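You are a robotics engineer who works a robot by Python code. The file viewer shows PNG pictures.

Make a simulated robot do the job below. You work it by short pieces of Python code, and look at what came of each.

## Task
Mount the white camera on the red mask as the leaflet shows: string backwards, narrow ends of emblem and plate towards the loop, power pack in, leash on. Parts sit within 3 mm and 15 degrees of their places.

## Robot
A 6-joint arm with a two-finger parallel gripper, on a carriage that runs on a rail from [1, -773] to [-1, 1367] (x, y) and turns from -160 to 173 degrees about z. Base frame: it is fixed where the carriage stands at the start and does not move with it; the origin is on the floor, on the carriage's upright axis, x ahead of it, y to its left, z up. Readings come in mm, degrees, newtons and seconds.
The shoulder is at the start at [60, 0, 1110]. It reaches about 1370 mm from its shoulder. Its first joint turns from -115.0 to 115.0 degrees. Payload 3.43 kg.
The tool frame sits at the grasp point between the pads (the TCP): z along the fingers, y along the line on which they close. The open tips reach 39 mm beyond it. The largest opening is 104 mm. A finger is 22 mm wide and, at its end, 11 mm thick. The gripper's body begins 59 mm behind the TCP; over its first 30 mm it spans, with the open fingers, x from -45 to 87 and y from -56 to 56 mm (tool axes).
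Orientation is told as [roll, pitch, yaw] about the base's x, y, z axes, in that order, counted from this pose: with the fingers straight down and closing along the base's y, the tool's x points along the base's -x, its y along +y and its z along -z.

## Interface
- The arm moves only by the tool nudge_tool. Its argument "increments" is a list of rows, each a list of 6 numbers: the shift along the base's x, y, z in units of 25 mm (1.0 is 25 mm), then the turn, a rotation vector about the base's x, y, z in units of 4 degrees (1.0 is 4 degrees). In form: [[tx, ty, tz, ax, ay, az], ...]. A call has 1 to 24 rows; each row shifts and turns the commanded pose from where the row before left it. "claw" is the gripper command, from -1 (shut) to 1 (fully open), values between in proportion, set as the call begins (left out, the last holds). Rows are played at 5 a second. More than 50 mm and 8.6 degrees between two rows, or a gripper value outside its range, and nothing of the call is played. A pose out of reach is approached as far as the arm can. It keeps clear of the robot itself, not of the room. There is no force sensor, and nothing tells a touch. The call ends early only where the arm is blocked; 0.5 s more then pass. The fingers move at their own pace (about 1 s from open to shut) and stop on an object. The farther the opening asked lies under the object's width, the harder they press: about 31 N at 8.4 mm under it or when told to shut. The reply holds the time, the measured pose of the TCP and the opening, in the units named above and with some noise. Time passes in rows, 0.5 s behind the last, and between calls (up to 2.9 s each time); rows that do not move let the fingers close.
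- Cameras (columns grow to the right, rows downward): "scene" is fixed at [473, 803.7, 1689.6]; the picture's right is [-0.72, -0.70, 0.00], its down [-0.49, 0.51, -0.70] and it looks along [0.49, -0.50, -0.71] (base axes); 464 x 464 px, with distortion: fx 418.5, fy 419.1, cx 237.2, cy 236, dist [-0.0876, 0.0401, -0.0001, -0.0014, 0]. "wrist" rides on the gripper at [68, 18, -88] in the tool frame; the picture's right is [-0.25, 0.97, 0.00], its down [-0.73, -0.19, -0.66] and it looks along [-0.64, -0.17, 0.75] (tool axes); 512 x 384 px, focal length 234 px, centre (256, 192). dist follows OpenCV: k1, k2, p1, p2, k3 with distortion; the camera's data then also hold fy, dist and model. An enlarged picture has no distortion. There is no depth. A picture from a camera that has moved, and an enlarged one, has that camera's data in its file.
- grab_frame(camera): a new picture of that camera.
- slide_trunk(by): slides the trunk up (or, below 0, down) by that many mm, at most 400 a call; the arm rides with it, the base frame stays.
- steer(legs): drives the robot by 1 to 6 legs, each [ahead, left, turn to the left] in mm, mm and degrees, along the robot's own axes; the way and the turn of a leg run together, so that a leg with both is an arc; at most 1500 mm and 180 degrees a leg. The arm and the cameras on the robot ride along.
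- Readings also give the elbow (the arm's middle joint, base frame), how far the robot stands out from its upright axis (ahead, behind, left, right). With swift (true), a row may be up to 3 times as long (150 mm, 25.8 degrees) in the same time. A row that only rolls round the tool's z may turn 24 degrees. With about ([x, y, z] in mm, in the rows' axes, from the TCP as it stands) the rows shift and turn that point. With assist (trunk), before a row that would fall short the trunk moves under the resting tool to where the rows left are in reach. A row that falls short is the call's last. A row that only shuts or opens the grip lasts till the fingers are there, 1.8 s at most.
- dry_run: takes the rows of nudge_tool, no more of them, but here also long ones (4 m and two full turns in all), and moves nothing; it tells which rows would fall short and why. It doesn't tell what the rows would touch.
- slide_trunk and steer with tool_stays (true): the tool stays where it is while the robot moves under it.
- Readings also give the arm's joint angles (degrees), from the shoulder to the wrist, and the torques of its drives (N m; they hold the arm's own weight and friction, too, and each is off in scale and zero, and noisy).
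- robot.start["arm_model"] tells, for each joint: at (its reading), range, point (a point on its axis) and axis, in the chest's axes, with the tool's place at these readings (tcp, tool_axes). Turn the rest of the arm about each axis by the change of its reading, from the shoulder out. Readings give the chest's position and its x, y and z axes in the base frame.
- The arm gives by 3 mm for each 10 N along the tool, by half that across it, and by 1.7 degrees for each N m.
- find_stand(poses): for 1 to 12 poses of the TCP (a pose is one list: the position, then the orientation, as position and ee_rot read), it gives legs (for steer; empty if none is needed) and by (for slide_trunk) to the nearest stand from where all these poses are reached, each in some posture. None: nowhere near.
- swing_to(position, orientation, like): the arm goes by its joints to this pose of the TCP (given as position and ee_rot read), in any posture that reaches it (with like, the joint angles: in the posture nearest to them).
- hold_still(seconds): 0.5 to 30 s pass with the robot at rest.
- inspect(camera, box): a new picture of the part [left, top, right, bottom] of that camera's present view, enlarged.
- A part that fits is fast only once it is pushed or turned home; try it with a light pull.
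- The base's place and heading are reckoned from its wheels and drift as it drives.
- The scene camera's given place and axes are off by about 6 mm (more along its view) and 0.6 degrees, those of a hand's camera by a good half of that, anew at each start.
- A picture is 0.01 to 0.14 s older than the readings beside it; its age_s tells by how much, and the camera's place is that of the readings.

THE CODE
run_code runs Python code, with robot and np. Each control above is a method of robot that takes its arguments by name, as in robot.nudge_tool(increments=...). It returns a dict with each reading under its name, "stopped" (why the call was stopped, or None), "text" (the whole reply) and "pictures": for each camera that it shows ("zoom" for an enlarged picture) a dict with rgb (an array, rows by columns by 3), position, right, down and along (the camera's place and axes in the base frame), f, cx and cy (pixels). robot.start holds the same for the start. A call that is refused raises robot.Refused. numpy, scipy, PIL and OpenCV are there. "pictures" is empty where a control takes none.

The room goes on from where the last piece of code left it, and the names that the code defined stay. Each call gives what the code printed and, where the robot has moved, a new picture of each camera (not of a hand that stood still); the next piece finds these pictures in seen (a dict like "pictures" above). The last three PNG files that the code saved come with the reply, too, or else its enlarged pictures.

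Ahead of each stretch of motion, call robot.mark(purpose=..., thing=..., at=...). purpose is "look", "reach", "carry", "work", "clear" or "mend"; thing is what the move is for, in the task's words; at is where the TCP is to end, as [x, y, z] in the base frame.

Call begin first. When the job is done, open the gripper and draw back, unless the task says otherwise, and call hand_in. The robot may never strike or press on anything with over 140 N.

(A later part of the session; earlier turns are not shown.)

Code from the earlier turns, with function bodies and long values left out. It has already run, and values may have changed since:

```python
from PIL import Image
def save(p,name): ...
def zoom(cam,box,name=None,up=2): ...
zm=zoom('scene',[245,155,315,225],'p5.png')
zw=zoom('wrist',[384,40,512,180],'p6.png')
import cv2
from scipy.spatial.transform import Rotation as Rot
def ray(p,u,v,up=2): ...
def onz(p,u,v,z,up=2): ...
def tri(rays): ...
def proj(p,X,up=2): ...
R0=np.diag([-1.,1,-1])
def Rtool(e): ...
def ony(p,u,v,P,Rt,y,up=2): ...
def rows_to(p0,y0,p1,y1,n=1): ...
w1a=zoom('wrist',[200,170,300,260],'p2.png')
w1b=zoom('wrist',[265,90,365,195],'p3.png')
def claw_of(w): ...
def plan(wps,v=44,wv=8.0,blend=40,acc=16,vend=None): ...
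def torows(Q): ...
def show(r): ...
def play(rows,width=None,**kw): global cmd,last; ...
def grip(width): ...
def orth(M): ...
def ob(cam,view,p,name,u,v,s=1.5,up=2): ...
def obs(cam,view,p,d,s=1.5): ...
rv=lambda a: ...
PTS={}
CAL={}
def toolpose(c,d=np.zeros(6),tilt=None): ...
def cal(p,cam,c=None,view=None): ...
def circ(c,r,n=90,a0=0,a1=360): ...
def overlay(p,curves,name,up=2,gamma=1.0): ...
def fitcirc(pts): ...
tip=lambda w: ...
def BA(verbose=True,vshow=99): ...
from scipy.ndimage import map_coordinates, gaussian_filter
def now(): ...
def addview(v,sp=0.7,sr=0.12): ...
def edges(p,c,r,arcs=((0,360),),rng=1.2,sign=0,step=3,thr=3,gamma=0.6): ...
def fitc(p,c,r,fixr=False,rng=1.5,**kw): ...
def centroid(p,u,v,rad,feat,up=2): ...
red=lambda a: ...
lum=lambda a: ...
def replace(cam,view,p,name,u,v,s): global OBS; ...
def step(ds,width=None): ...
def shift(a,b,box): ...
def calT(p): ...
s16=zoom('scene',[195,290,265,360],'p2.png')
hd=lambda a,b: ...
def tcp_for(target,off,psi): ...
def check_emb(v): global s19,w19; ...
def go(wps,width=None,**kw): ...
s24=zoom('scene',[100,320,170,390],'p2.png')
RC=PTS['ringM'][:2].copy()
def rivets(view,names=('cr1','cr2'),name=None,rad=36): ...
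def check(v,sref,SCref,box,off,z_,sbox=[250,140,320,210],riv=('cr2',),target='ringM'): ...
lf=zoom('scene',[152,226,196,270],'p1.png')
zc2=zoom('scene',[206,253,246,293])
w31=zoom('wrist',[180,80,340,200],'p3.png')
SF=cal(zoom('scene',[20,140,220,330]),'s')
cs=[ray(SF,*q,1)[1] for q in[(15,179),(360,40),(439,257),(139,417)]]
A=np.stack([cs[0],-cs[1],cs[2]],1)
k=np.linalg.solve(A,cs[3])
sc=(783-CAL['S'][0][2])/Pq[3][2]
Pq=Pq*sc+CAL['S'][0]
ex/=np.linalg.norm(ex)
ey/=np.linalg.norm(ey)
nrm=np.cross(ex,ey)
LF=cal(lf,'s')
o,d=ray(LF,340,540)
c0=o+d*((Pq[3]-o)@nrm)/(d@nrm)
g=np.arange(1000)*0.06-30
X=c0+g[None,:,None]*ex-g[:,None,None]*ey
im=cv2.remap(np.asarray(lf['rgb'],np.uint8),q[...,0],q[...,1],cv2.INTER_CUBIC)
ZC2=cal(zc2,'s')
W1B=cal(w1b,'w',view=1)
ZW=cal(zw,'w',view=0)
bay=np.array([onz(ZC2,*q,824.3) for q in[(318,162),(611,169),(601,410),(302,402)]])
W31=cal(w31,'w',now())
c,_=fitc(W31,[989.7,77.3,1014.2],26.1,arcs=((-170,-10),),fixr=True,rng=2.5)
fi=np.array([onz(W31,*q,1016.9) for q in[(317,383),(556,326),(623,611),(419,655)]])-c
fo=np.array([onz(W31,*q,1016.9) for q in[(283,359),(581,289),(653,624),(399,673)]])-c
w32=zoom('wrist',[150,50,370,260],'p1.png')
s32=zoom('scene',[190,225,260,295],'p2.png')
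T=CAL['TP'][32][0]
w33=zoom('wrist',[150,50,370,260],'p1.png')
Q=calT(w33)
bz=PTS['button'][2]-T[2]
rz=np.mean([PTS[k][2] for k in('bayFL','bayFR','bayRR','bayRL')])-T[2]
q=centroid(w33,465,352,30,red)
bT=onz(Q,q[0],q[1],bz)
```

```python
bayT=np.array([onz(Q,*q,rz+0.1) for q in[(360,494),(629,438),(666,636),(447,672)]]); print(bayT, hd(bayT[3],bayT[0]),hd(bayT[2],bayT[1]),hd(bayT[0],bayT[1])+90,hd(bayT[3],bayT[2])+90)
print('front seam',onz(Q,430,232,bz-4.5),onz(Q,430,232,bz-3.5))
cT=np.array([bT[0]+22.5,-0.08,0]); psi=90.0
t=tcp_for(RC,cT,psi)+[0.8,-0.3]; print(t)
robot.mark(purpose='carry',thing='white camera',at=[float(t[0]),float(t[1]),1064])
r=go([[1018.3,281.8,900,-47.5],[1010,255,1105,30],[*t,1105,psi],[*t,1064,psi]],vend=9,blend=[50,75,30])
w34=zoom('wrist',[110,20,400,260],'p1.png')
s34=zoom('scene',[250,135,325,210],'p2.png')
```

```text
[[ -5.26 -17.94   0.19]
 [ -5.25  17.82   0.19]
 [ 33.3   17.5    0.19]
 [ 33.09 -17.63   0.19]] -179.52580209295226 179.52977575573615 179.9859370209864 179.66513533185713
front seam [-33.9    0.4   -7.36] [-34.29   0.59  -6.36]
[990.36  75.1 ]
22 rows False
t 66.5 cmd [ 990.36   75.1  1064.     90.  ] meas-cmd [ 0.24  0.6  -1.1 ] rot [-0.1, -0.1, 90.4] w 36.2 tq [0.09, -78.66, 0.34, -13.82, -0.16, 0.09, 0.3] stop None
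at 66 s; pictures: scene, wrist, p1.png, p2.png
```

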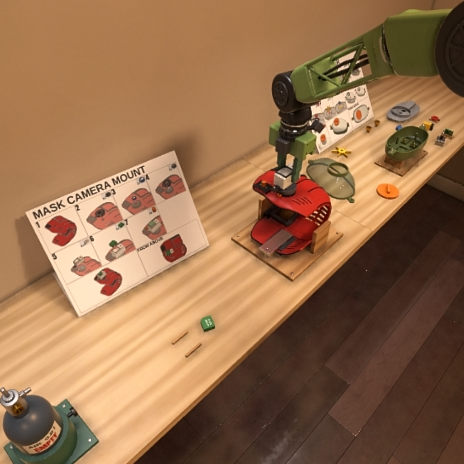

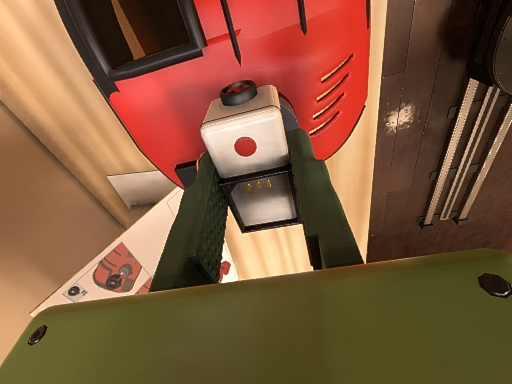

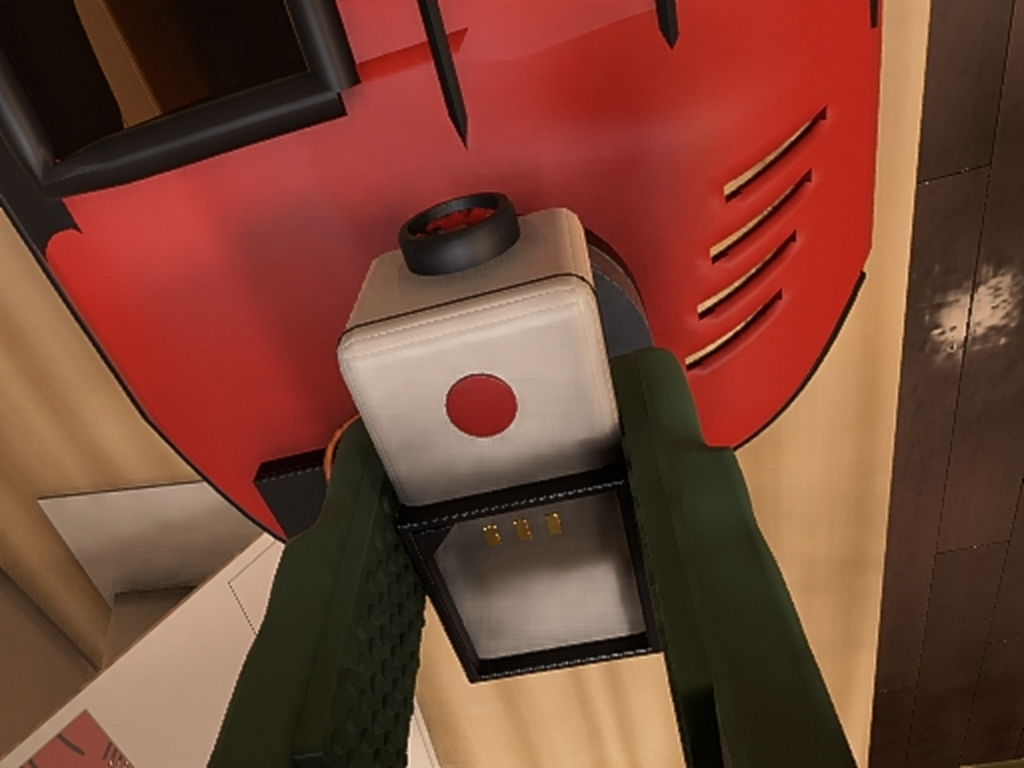

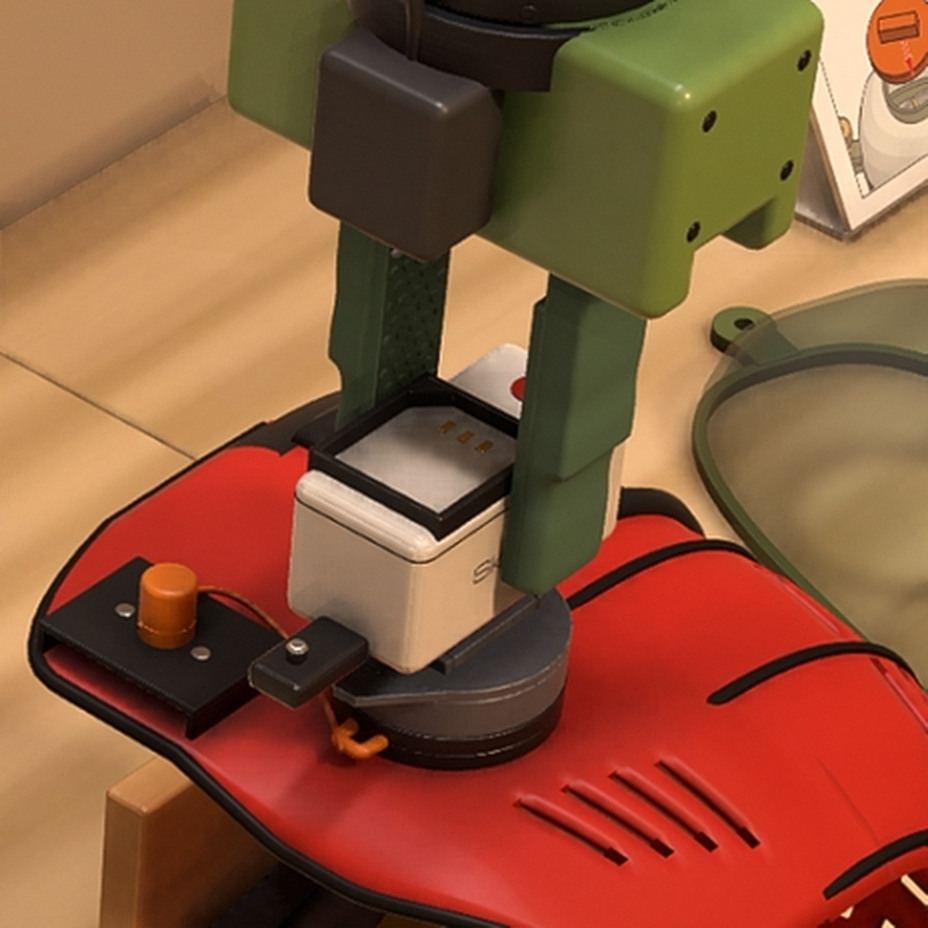

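```python
addview(34,0.8,0.15)
obs('s',None,zm,dict(st1=(656,396),st2=(828,490)),2); obs('w',1,w1a,dict(st1=(359,543),st2=(291,434)),2.5)
obs('w',34,w34,dict(st1=(466,149),st2=(672,47),cl1=(253,481)),2)
obs('w',34,w34,dict(TcRL=(470,682),TcFL=(395,527),Tc1=(492,535),Tc2=(523,529),Tc3=(554,523)),1.5)
obs('s',34,s34,dict(TcRL=(308,449),TcFL=(430,376),Tc1=(448,426),Tc2=(466,437),Tc3=(484,447)),1.5)
obs('s',16,s16,dict(Tf1=(367,452),Tf2=(222,368),Tf3=(370,534),Tf4=(228,451)),1.5)
obs('s',24,s24,dict(Tf1=(199,577),Tf2=(69,473),Tf3=(231,653),Tf4=(103,550)),2)
SC34=dict(Tf2=(709,121),Tf1=(804,60),Tf4=(693,232),Tf3=(787,170)); obs('s',34,s34,SC34,1)
W34=cal(w34,'w',now()); c,_=fitc(W34,[989.65,77.35,1014.2],26.1,arcs=((195,232),),fixr=True,rng=1.5)
BA(['st1','st2','TcRL','TcFL','Tc2','ringM','Tf1','Tf2'],1)
T,RT=CAL['TP'][34]; print(T,Rot.from_matrix(RT@R0.T).as_euler('xyz',degrees=True))
def box3(c,hx,hy,z,n=30):
    t=np.linspace(-1,1,n)[:,None]; o=np.ones_like(t)
    return np.vstack([np.c_[c[0]+hx*t,c[1]+hy*o,z*o],np.c_[c[0]+hx*t,c[1]-hy*o,z*o],np.c_[c[0]+hx*o,c[1]+hy*t,z*o],np.c_[c[0]-hx*o,c[1]+hy*t,z*o]])
def inhand(X,T,RT): return T+(RT@R0.T@np.atleast_2d(X).T).T
s34b=zoom('scene',[268,160,308,200]); S34=cal(s34b,'s'); W34=cal(w34,'w',view=34)
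cur=[inhand(box3(cT,35,18,-39.3),T,RT),inhand(box3(cT,35,18,-7.3),T,RT),inhand(box3(cT+[12,0,0],19.2,17.7,0.2),T,RT),box3(RC,12.2,16.9,1016.9),circ([*RC,1014.2],26.1)]
overlay(S34,cur,'p1.png',gamma=0.6); overlay(W34,cur,'p2.png',gamma=0.6)
print('centre',inhand(cT,T,RT),RC)
```

```text
fit [ 988.64   79.39 1014.2 ] r 26.10 n 11 med res 0.13
scene [ 3.05  3.23  3.39 -0.72 -0.26 -0.28] mount [ 1.12 -0.23 -0.03 -0.14 -0.12  0.07] sd [0.35 0.29 0.68 0.11 0.15 0.07] 
finger [-0.43  0.71  0.03 -0.  ] tilt [-0.04  0.06] rms 0.4213082739941297
view 34 true-prior [ 0.4  -0.94  0.94  0.04  0.06 -0.15] true-cmd [ 0.64 -0.34 -0.16] prior-cmd [ 0.24  0.6  -1.1 ]
Tc2 [-2.51 -0.03  3.19] [0.43 0.24 0.8 ]
TcFL [  5.7  -17.55  -0.18] [0.46 0.34 0.85]
TcRL [-32.71 -17.97  -0.2 ] [0.5  0.29 0.78]
Tf1 [  15.09   56.05 -103.46] [0.48 0.39 0.86]
Tf2 [ -14.96   56.   -103.51] [0.49 0.39 0.87]
ringM [ 989.7    77.44 1004.42] [0.23 0.26 0.7 ]
st1 [991.63  37.78 991.36] [0.48 0.48 0.89]
st2 [950.6   32.19 986.21] [0.46 0.49 0.89]
[ 991.     74.76 1063.84] [ 0.02  0.03 90.25]
centre [[ 991.08   76.72 1063.84]] [989.64  77.35]
at 66 s; pictures: p1.png, p2.png
```

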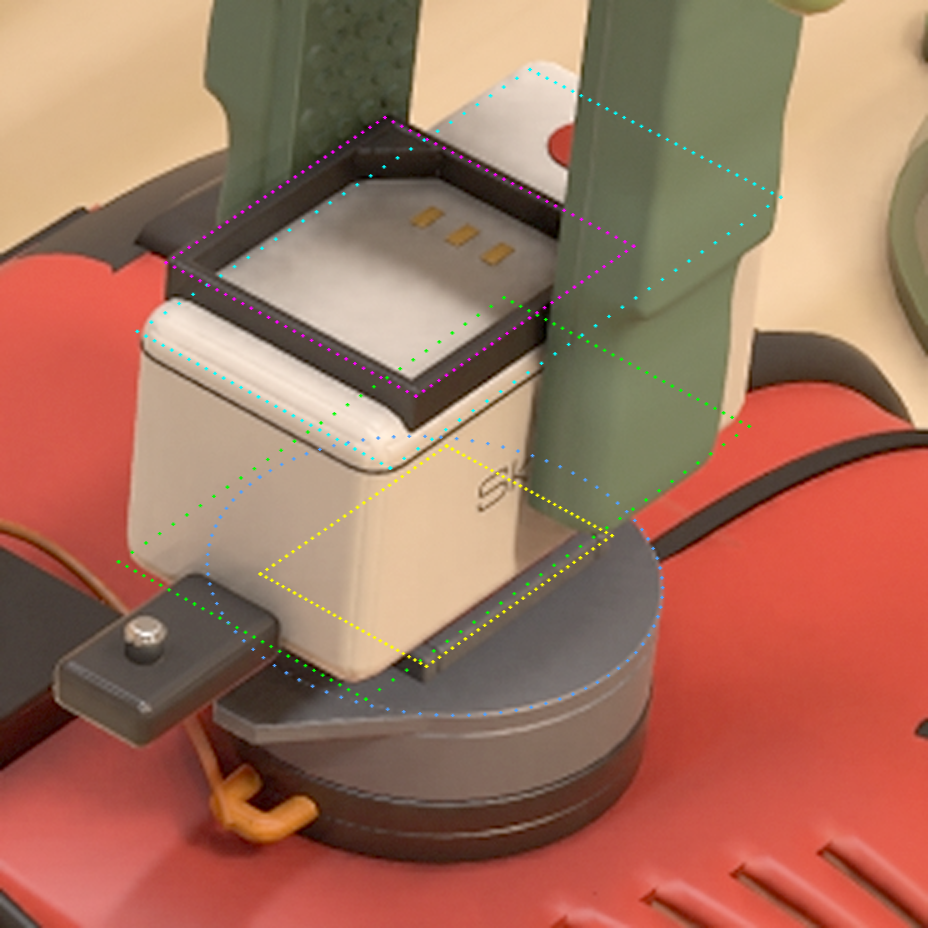

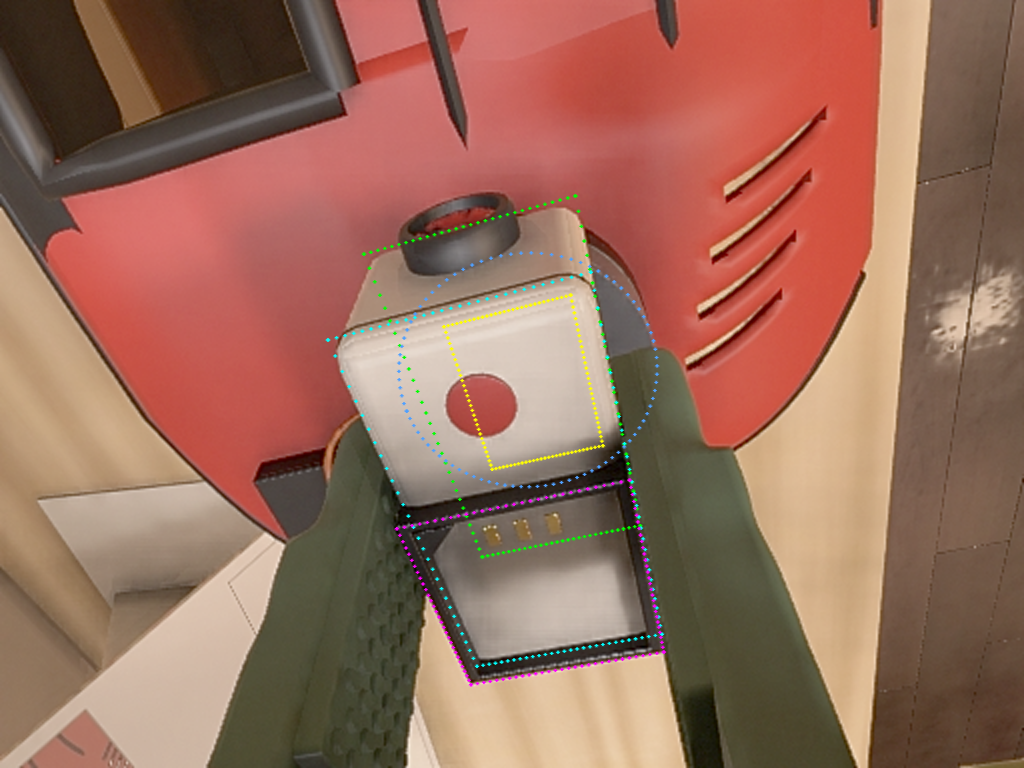

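```python
def toH(p,u,v,axis,val):
    o,d=ray(p,u,v); Rh=RT@R0.T; o=Rh.T@(o-T); d=Rh.T@d; return o+d*(val-o[axis])/d[axis]
def darkline(p,u,v,n=5):
    g=np.asarray(p['rgb'],float).sum(2); x=(u+.5)/2-.5; y=(v+.5)/2-.5+np.linspace(-n,n,101)
    val=map_coordinates(g,[y,np.full_like(y,x)],order=3); return u,(y[np.argmin(val)]+.5)*2-.5
zs_=[toH(S34,*darkline(S34,*q,3),1,18.0) for q in[(420,454),(470,418),(525,380)]]; print(np.array(zs_)); zse=np.mean([q[2] for q in zs_])
print('rear',np.array([toH(S34,*darkline(S34,*q,3),2,zse) for q in[(180,376),(250,412),(330,454)]]))
print('front',np.array([toH(W34,*darkline(W34,*q,3),2,zse) for q in[(390,314),(460,295),(530,279)]]))
print('pin top',[toH(S34,145,629,1,-0.1)],'tail corner',toH(S34,143,713,1,7),toH(S34,54,664,1,-7.2))
q=centroid(w34,482,405,26,red); print('button',toH(W34,q[0],q[1],2,-2.9))
```

```text
[[31.69 18.   -8.16]
 [22.95 18.   -8.11]
 [13.21 18.   -8.26]]
rear [[ 38.84 -10.21  -8.18]
 [ 38.76  -0.26  -8.18]
 [ 38.83  11.13  -8.18]]
front [[-33.52  -9.05  -8.18]
 [-33.43   0.69  -8.18]
 [-33.41  10.15  -8.18]]
pin top [array([ 54.72,  -0.1 , -29.28])] tail corner [ 63.21   7.   -32.33] [ 61.45  -7.2  -34.24]
button [-20.51  -0.03  -2.9 ]
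at 66 s; pictures: none, as the robot has not moved
```

```python
cT=np.array([2.6,-0.05,0])
def checkc(v):
    s=zoom('scene',[250,135,325,210]); w_=zoom('wrist',[110,20,400,260]); addview(v,0.8,0.12)
    sh=shift(s34,s,(660,40,830,270)); obs('s',v,s,{k:np.array(q)+sh for k,q in SC34.items()},1)
    sh2=shift(s34,s,(300,400,500,600)); obs('s',v,s,{k:np.array(q)+sh2 for k,q in dict(TcRL=(308,449),Tc2=(466,437)).items()},1)
    a=shift(w34,w_,(430,100,500,170)); b=shift(w34,w_,(640,10,700,70)); print(sh,sh2,a,b,'in hand',shift(w34,w_,(420,350,600,560)))
    obs('w',v,w_,dict(st1=np.array((466,149))+a,st2=np.array((672,47))+b),1)
    BA([],1); T,RT=CAL['TP'][v]; e=inhand(cT+[0,0,-42.9],T,RT)[0]
    print('TCP',T,'foot',e,'target-foot',PTS['ringM'][:2]-e[:2]); return s,w_
robot.mark(purpose='carry',thing='white camera',at=[989.0,75.2,1056])
r=step([(-1.35,0.1,-1.5,-0.3),(0,0,-1.5)])
s35,w35=checkc(35)
zoom('scene',[268,160,308,200],'p1.png');
```

```text
t 67.1 cmd [ 989.01   75.2  1061.     89.7 ] meas-cmd [-0.41  0.    1.2 ] rot [-0.1, 0.0, 90.0] w 36.2 tq [0.72, -77.88, -0.14, -13.3, -0.05, 0.12, 0.24] stop None
[ 8.78 18.23] [ 8.88 16.19] [-17.84   3.95] [-16.71   2.6 ] in hand [ 0.04 -0.01]
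scene [ 2.98  3.28  3.4  -0.72 -0.26 -0.27] mount [ 1.14 -0.2  -0.04 -0.13 -0.13  0.07] sd [0.34 0.29 0.68 0.11 0.15 0.07] 
finger [-0.42  0.71  0.03 -0.  ] tilt [-0.03  0.06] rms 0.4171008643231428
view 35 true-prior [-0.65  0.08 -0.35  0.    0.02 -0.03] true-cmd [-1.06  0.09  0.85] prior-cmd [-0.41  0.    1.2 ]
TCP [ 987.95   75.28 1061.85] foot [ 988.01   77.83 1018.95] target-foot [ 1.74 -0.39]
at 67 s; pictures: scene, wrist, p1.png
```

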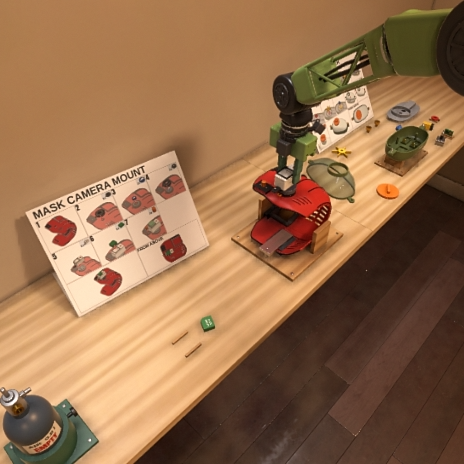

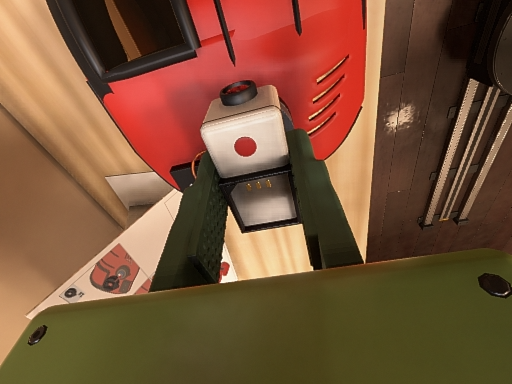

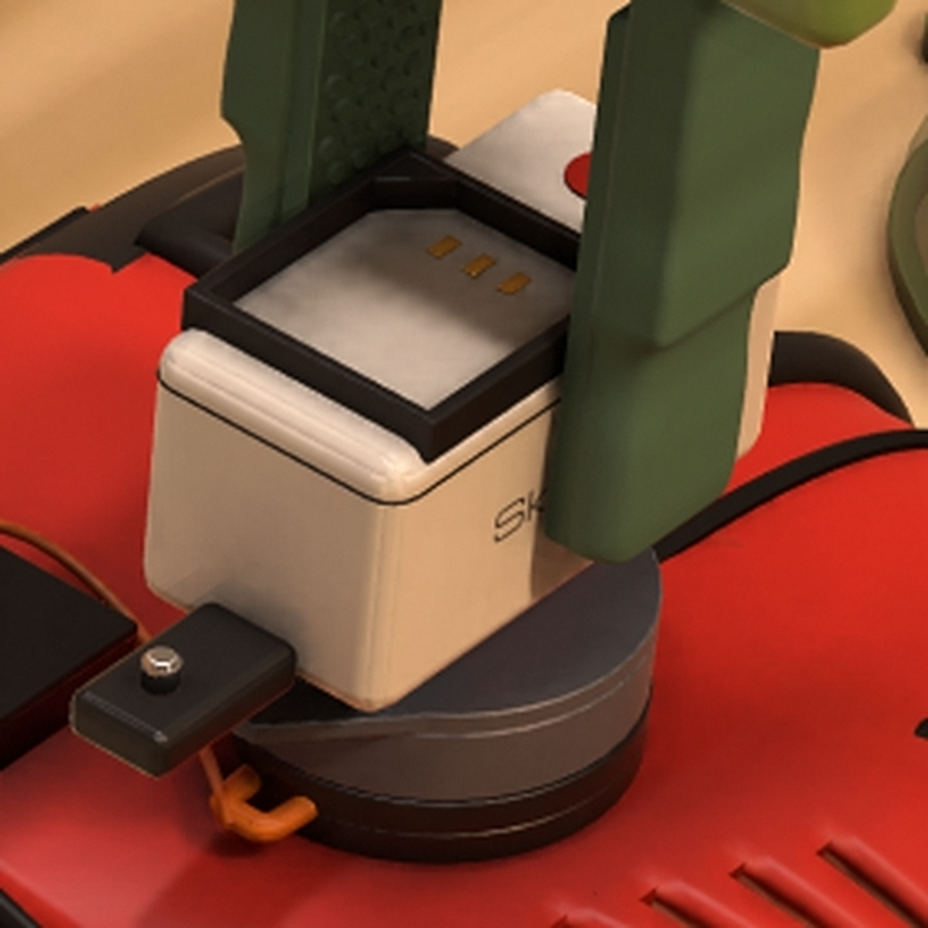

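```python
r=step([(1.3,-0.3,-1.2)])
s36,w36=checkc(36)
```

```text
t 67.7 cmd [ 990.31   74.9  1059.8    89.7 ] meas-cmd [-1.91  0.7   0.8 ] rot [0.0, -0.1, 90.0] w 36.2 tq [0.45, -75.98, -0.22, -13.49, -0.29, -0.18, 0.3] stop None
[ 7.75 16.54] [ 8.35 15.25] [-15.92   5.66] [-14.46   4.41] in hand [0. 0.]
scene [ 2.83  3.02  3.36 -0.71 -0.27 -0.26] mount [ 1.17 -0.23 -0.06 -0.15 -0.13  0.07] sd [0.34 0.29 0.68 0.11 0.15 0.07] 
finger [-0.42  0.72  0.03 -0.  ] tilt [-0.03  0.07] rms 0.41437911768528163
view 36 true-prior [ 0.02 -0.55  0.88  0.01  0.07 -0.01] true-cmd [-1.89  0.15  1.68] prior-cmd [-1.91  0.7   0.8 ]
TCP [ 988.42   75.05 1061.48] foot [ 988.44   77.6  1018.58] target-foot [ 1.3  -0.12]
at 68 s; pictures: scene, wrist, 232_zoom.png, 233_zoom.png
```

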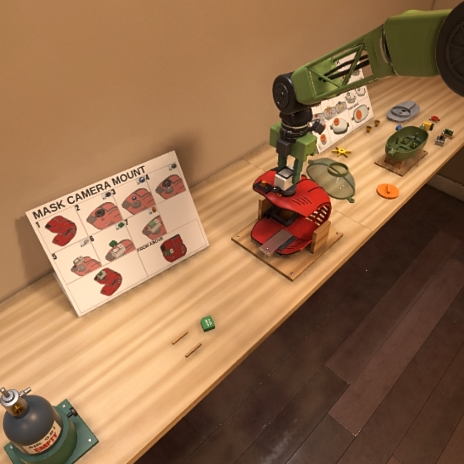

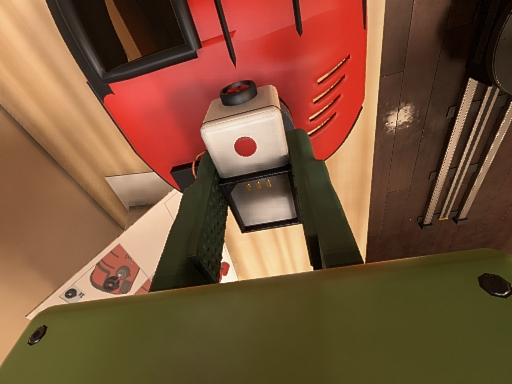

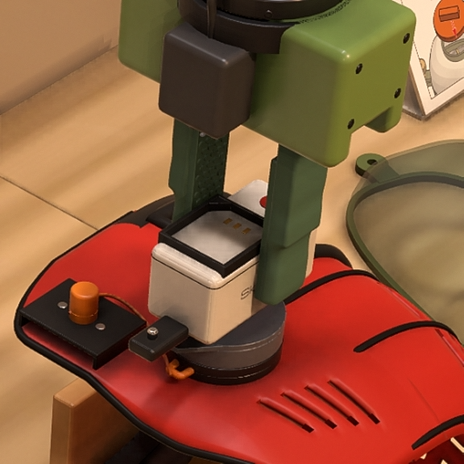

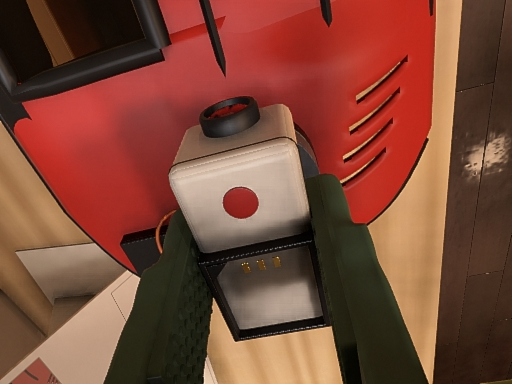

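```python
r=step([(1.2,-0.1,0)])
s37,w37=checkc(37)
zoom('scene',[268,160,308,200],'p1.png');
```

```text
t 68.2 cmd [ 991.51   74.8  1059.8    89.7 ] meas-cmd [-1.31 -1.1   0.2 ] rot [0.0, -0.1, 90.1] w 36.2 tq [-0.14, -78.69, -0.45, -14.5, -0.21, -0.18, 0.17] stop None
[ 1.21 16.55] [ 1.23 16.13] [-4.96  7.54] [-0.82  6.15] in hand [0.05 0.03]
scene [ 2.85  3.01  3.33 -0.71 -0.27 -0.27] mount [ 1.13 -0.23 -0.04 -0.15 -0.13  0.07] sd [0.33 0.29 0.68 0.11 0.14 0.07] 
finger [-0.43  0.71  0.03 -0.  ] tilt [-0.03  0.07] rms 0.41520159854786387
view 37 true-prior [0.26 0.59 0.09 0.07 0.06 0.03] true-cmd [-1.05 -0.5   0.29] prior-cmd [-1.31 -1.1   0.2 ]
TCP [ 990.46   74.29 1060.09] foot [ 990.48   76.9  1017.19] target-foot [-0.76  0.54]
at 68 s; pictures: scene, wrist, p1.png
```

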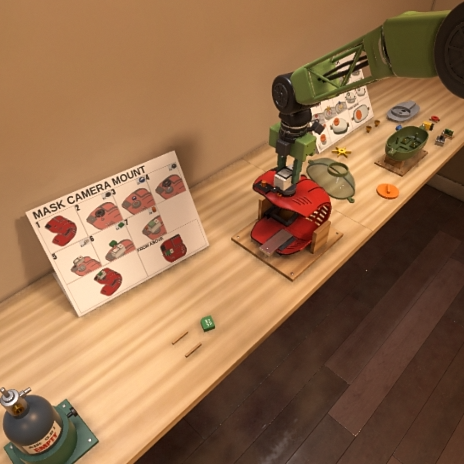

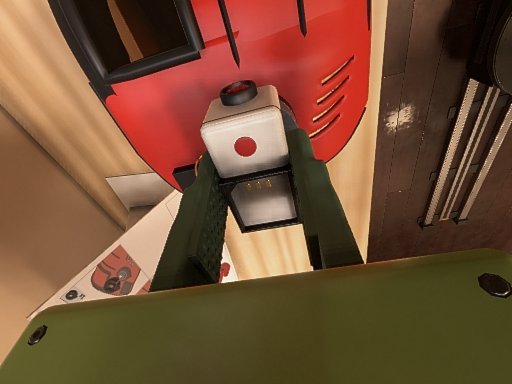

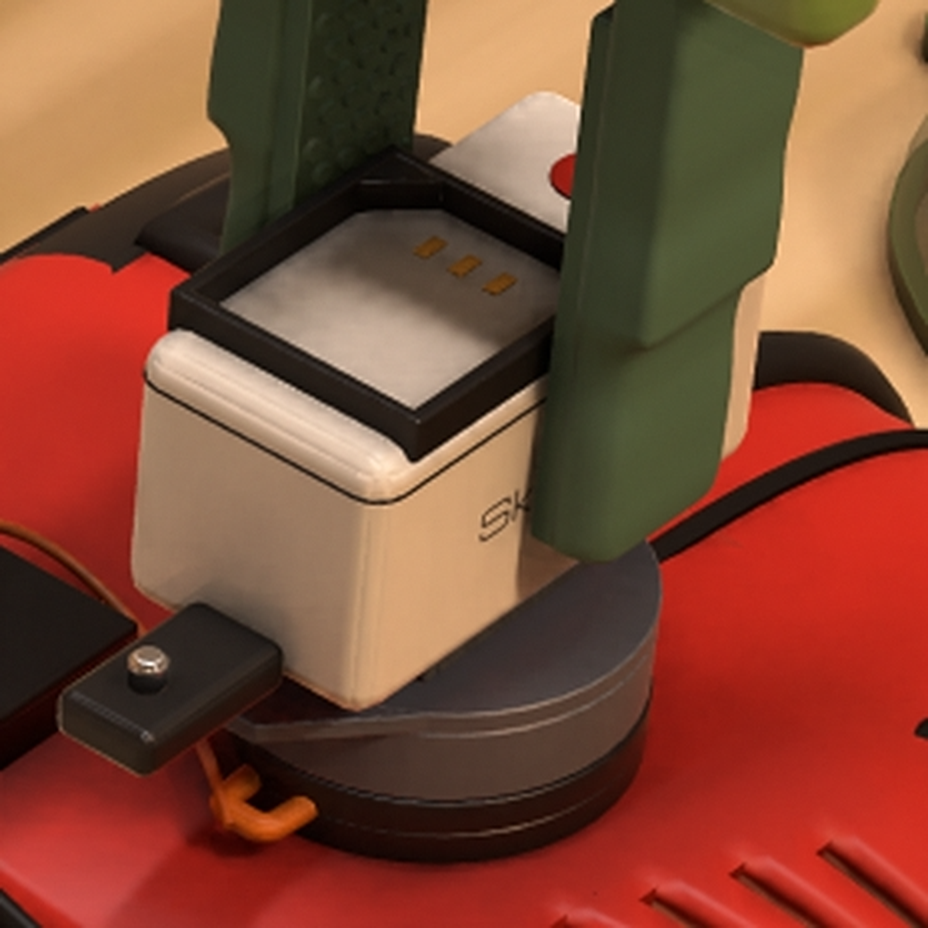

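```python
r=step([(-0.75,0.35,0),(0,0,-1.1),(0,0,-1.1),(0,0,-1.1)])
s38,w38=checkc(38)
zoom('scene',[268,160,308,200],'p1.png');
```

```text
t 69.1 cmd [ 990.76   75.15 1056.5    89.7 ] meas-cmd [-1.36 -0.05  1.4 ] rot [-0.1, -0.1, 90.1] w 36.2 tq [-0.88, -77.26, 0.5, -14.24, 0.24, -0.74, 0.14] stop None
[ 3.17 25.67] [ 1.46 23.94] [-7.52  7.28] [-1.41  4.21] in hand [ 0.03 -0.01]
scene [ 2.93  3.02  3.31 -0.71 -0.27 -0.27] mount [ 1.13 -0.25 -0.03 -0.15 -0.13  0.07] sd [0.33 0.29 0.68 0.11 0.14 0.07] 
finger [-0.43  0.71  0.03 -0.  ] tilt [-0.03  0.07] rms 0.4177120839602191
view 38 true-prior [ 0.46 -0.3   0.6   0.16 -0.06  0.08] true-cmd [-0.91 -0.34  2.  ] prior-cmd [-1.36 -0.05  1.4 ]
TCP [ 989.86   74.8  1058.5 ] foot [ 989.97   77.47 1015.6 ] target-foot [-0.27 -0.03]
at 69 s; pictures: scene, wrist, p1.png
```

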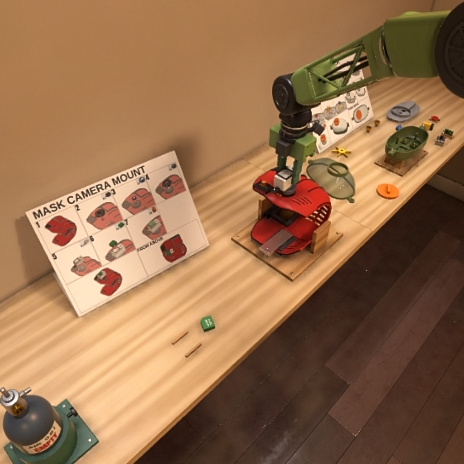

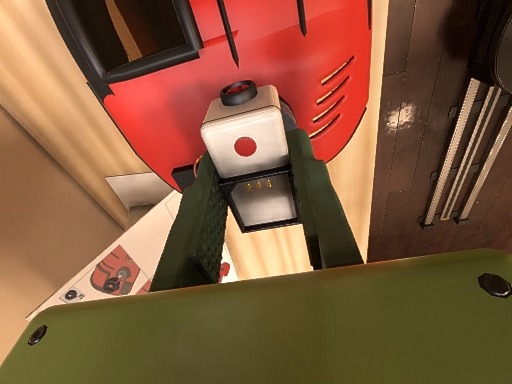

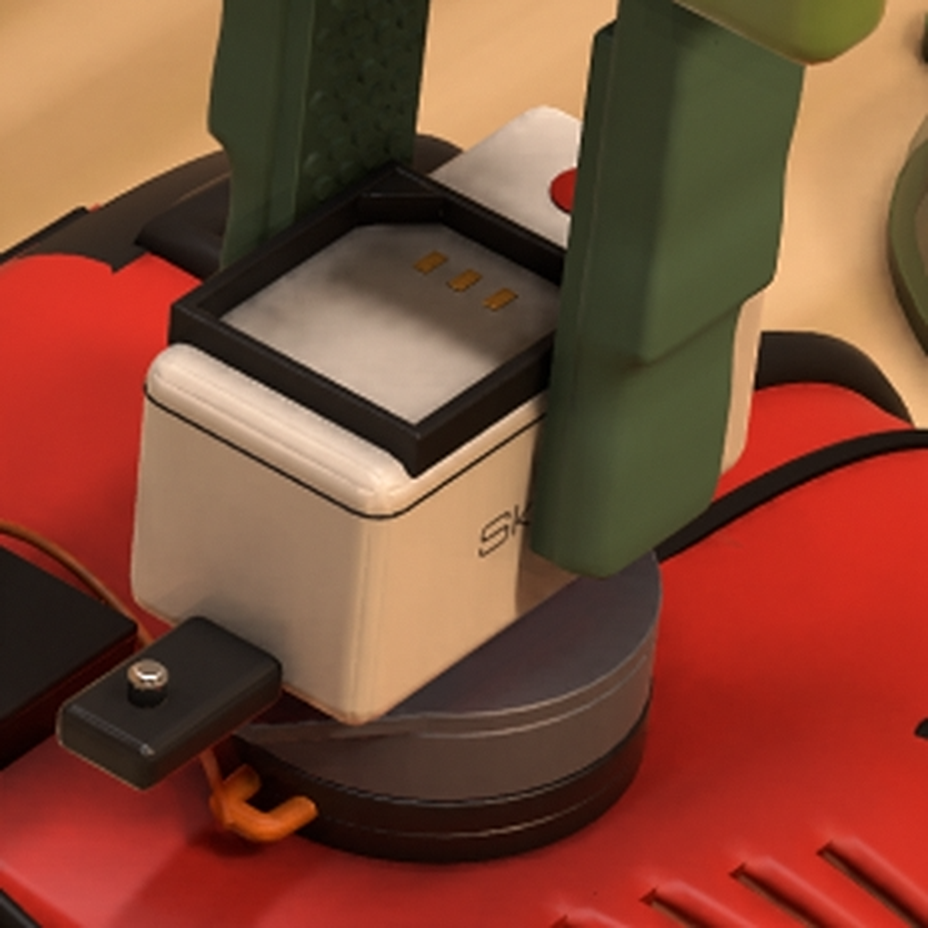

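```python
robot.mark(purpose='work',thing='white camera',at=[990.6,75.2,1052])
r=step([(-0.2,0,-1.5),(0,0,-1.5),(0,0,-1.5)])
s39,w39=checkc(39)
zoom('scene',[268,160,308,200],'p1.png');
```

```text
t 69.9 cmd [ 990.56   75.15 1052.     89.7 ] meas-cmd [-1.26  0.05  5.9 ] rot [-0.2, -0.1, 90.1] w 36.2 tq [-0.75, -66.22, 0.21, -9.95, -0.02, -0.19, 0.26] stop None
[ 3.09 27.04] [ 1.51 25.05] [-7.97  7.97] [-1.93  4.7 ] in hand [0.03 0.04]
scene [ 2.98  3.04  3.29 -0.71 -0.27 -0.27] mount [ 1.12 -0.26 -0.02 -0.15 -0.13  0.08] sd [0.33 0.28 0.68 0.11 0.14 0.07] 
finger [-0.43  0.7   0.03 -0.  ] tilt [-0.04  0.07] rms 0.41801875228424756
view 39 true-prior [ 0.43 -0.32  0.33  0.11 -0.05  0.05] true-cmd [-0.83 -0.26  6.23] prior-cmd [-1.26  0.05  5.9 ]
TCP [ 989.73   74.88 1058.23] foot [ 989.85   77.52 1015.33] target-foot [-0.16 -0.07]
at 70 s; pictures: scene, wrist, p1.png
```

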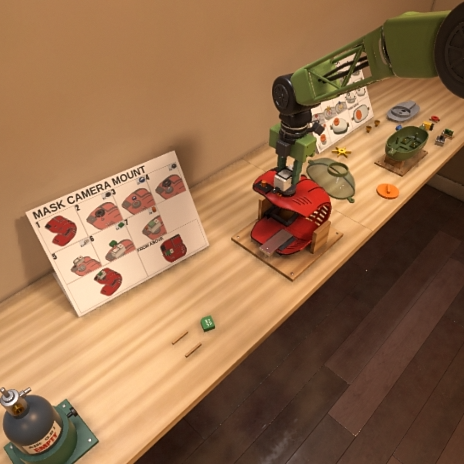

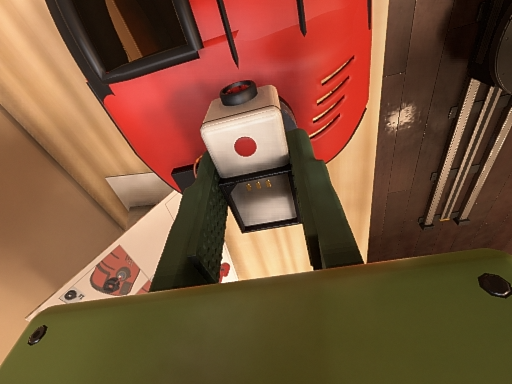

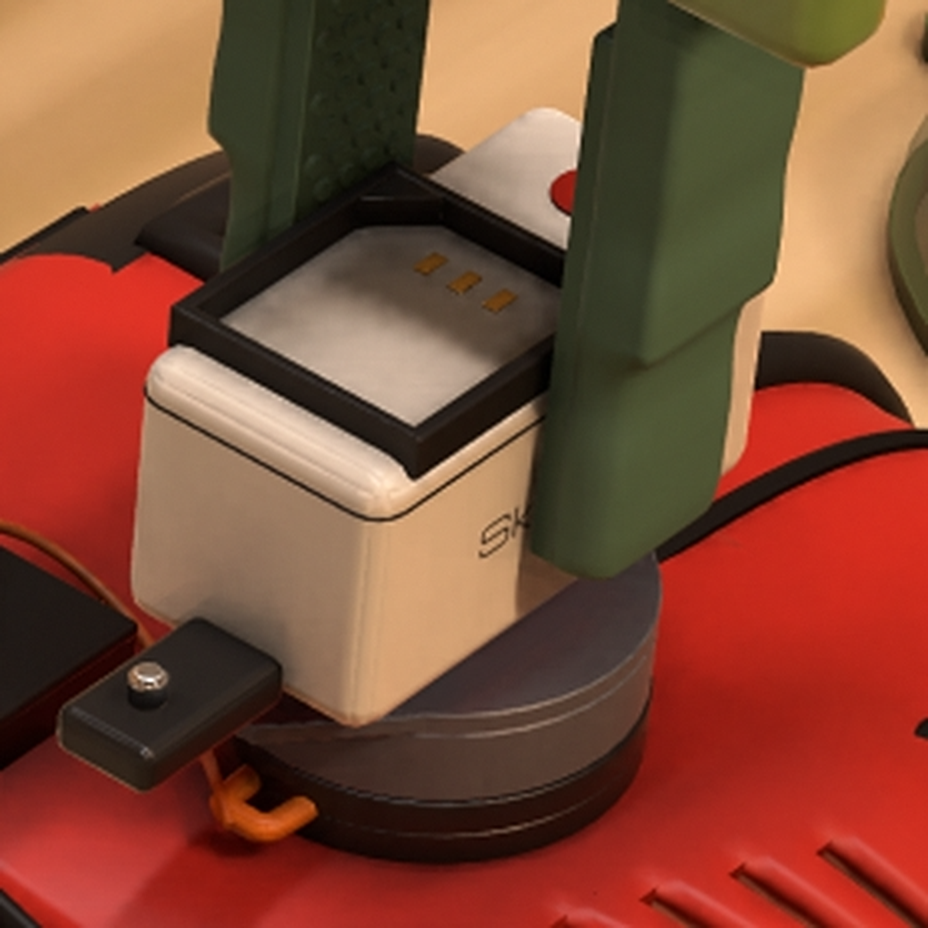

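```python
robot.mark(purpose='work',thing='white camera',at=[990.6,75.2,1059.8])
r=step([(0,0,3.9),(0,0,3.9)])
s40,w40=checkc(40)
zoom('scene',[268,160,308,200],'p1.png');
```

```text
t 70.5 cmd [ 990.56   75.15 1059.8    89.7 ] meas-cmd [-1.16 -0.05 -1.8 ] rot [-0.1, -0.1, 90.1] w 36.2 tq [-2.49, -83.96, 0.03, -17.26, 0.34, -0.64, 0.33] stop None
[ 2.69 26.32] [ 1.38 24.73] [-8.13  7.7 ] [-1.93  4.8 ] in hand [0.05 0.03]
scene [ 3.    3.03  3.27 -0.71 -0.27 -0.27] mount [ 1.12 -0.26 -0.02 -0.16 -0.13  0.08] sd [0.33 0.28 0.68 0.11 0.14 0.07] 
finger [-0.43  0.7   0.03 -0.  ] tilt [-0.04  0.06] rms 0.4163810873317276
view 40 true-prior [ 0.35 -0.17  0.29  0.08 -0.02  0.05] true-cmd [-0.82 -0.22 -1.51] prior-cmd [-1.16 -0.05 -1.8 ]
TCP [ 989.75   74.93 1058.29] foot [ 989.83   77.54 1015.39] target-foot [-0.16 -0.1 ]
at 71 s; pictures: scene, wrist, p1.png
```

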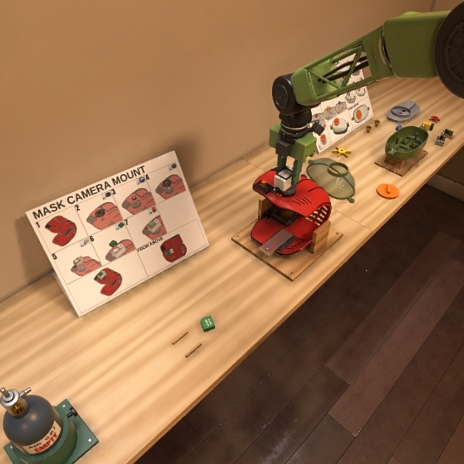

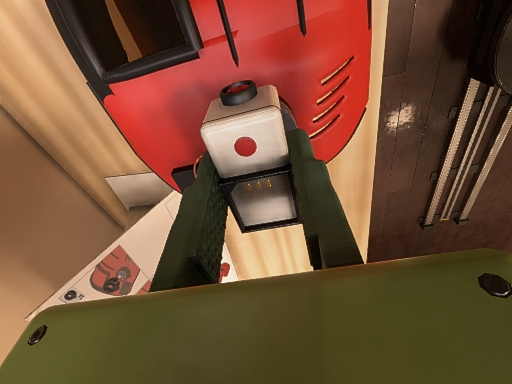

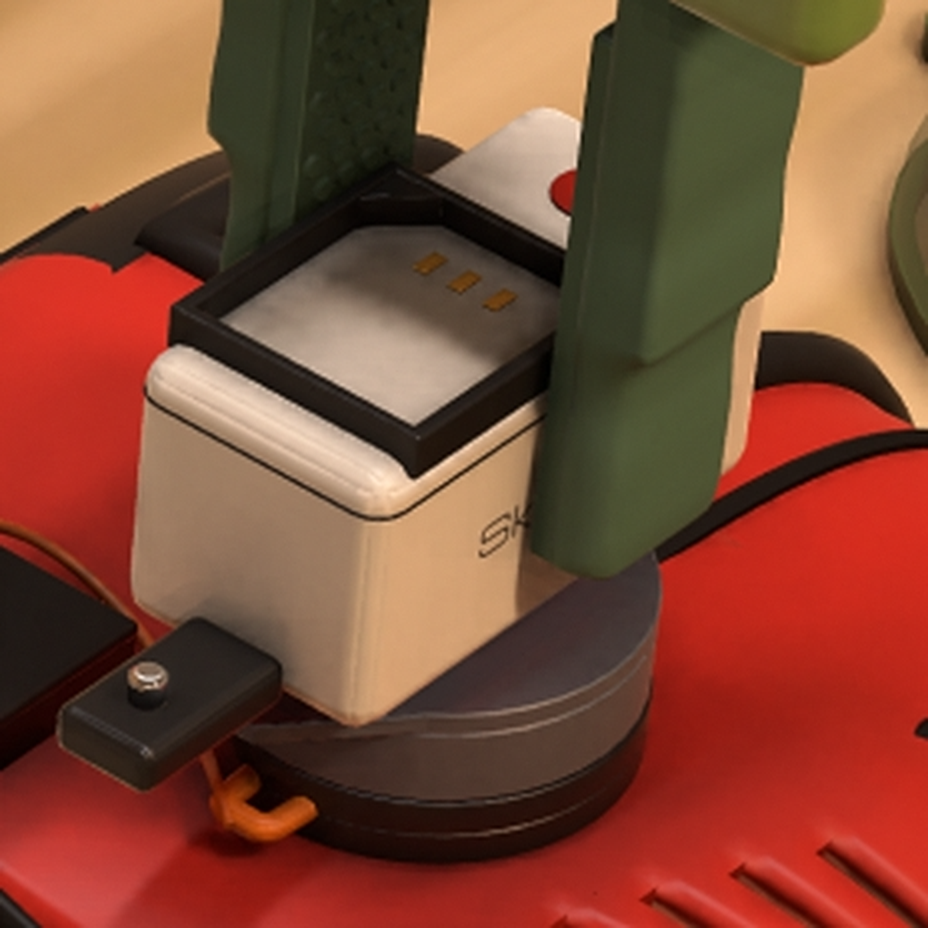

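```python
CAMC=np.array([989.83,77.54]); 
pk=np.array([PTS['pk%d'%i] for i in range(1,6)]); pc=(pk[0]+pk[2])/2; hp=np.mean([hd(pk[1],pk[0]),hd(pk[2],pk[3]),hd(pk[1],pk[2])-90]); print(pk,pc,hp,np.linalg.norm(pk[0]-pk[1]),np.linalg.norm(pk[2]-pk[1]))
robot.mark(purpose='clear',thing='white camera',at=[990.6,75.2,1059.8])
grip(44)
t=pc[:2]+[1.2,-0.6]
robot.mark(purpose='reach',thing='power pack',at=[float(t[0]),float(t[1]),812.6])
r=go([[990.6,75.2,1120,89.7],[960,290,1060,20],[*t,900,hp],[*t,812.6,hp]],width=44,vend=11,blend=[24,100,55])
w41=zoom('wrist',[190,100,330,205],'p1.png')
s41=zoom('scene',[175,280,245,350])
s41m=zoom('scene',[255,155,305,205],'p2.png')
```

```text
[[951.6  403.75 794.85]
 [921.28 417.03 795.75]
 [933.11 443.69 795.23]
 [957.52 433.13 794.91]
 [960.95 424.64 795.01]] [942.36 423.72 795.04] -23.658445801268005 33.12016728252722 29.161874011165292
t 71.1 cmd [ 990.56   75.15 1059.8    89.7 ] meas-cmd [-1.46 -0.25  0.8 ] rot [-0.1, -0.1, 90.1] w 44.2 tq [-0.77, -78.19, 0.0, -13.91, -0.16, 0.15, 0.21] stop None
20 rows False
t 75.6 cmd [943.56 423.12 812.6  -23.66] meas-cmd [-0.16  1.58  0.6 ] rot [0.0, 0.2, -23.3] w 44.2 tq [-0.08, -80.76, 0.16, -9.42, 0.03, 0.17, 0.22] stop None
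at 76 s; pictures: scene, wrist, p1.png, p2.png
```

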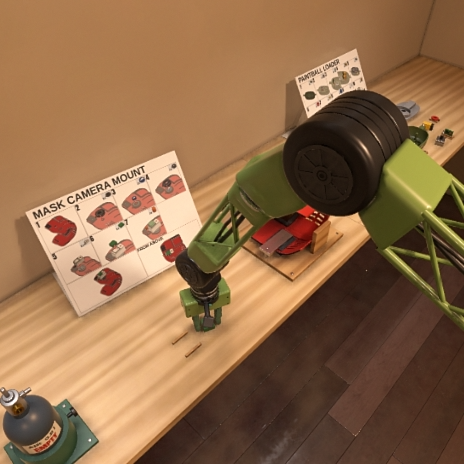

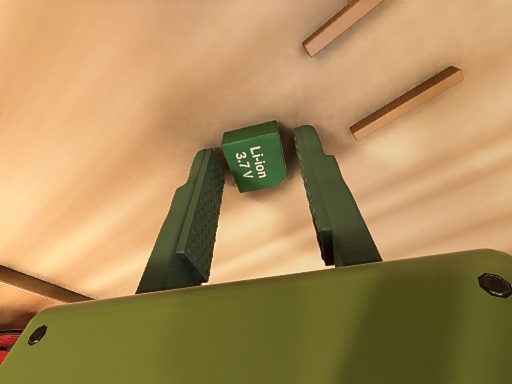

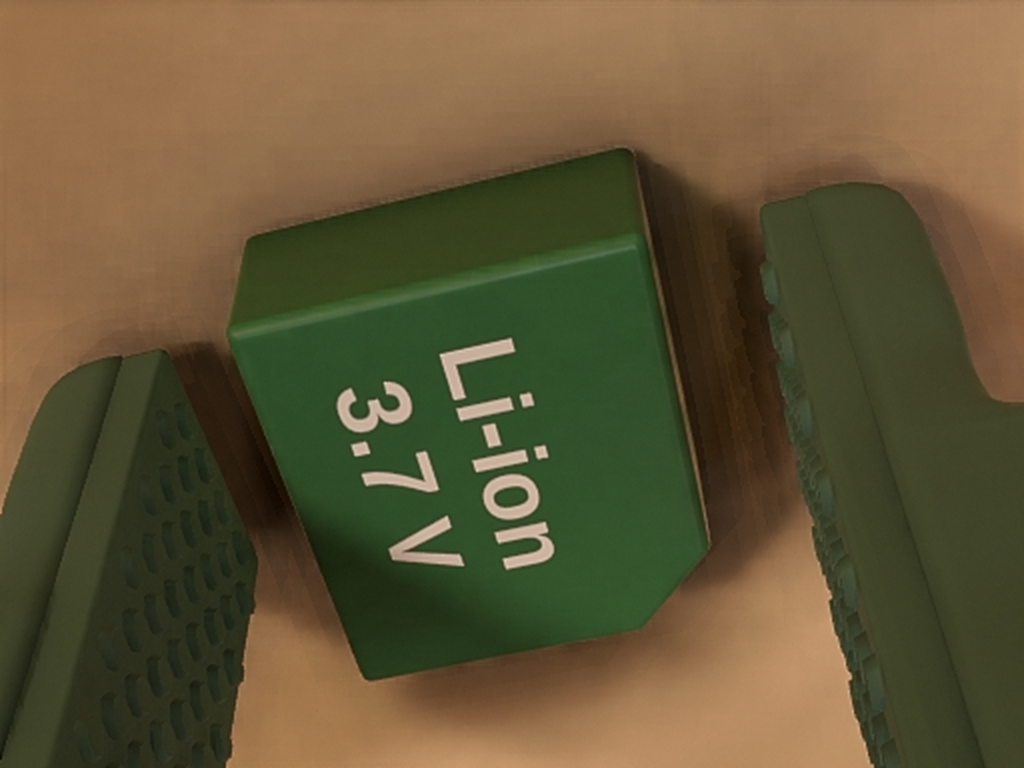

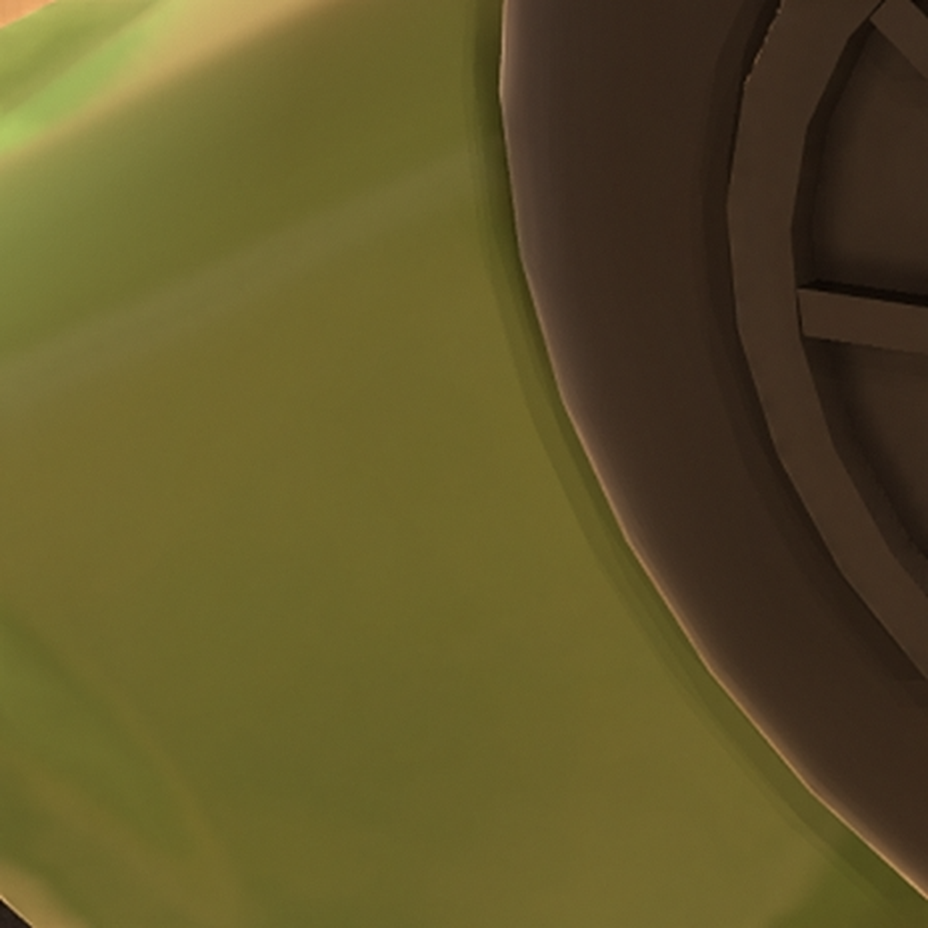

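```python
robot.mark(purpose='reach',thing='power pack',at=[943.6,423.1,812.6])
grip(20)
w42=zoom('wrist',[190,100,330,205],'p1.png'); Q=calT(w42)
```

```text
t 76.3 cmd [943.56 423.12 812.6  -23.66] meas-cmd [-0.16  1.68  0.6 ] rot [0.0, 0.1, -23.3] w 30.0 tq [0.19, -80.84, 0.13, -8.36, -0.04, 0.02, 0.13] stop None
at 76 s; pictures: scene, wrist, p1.png
```

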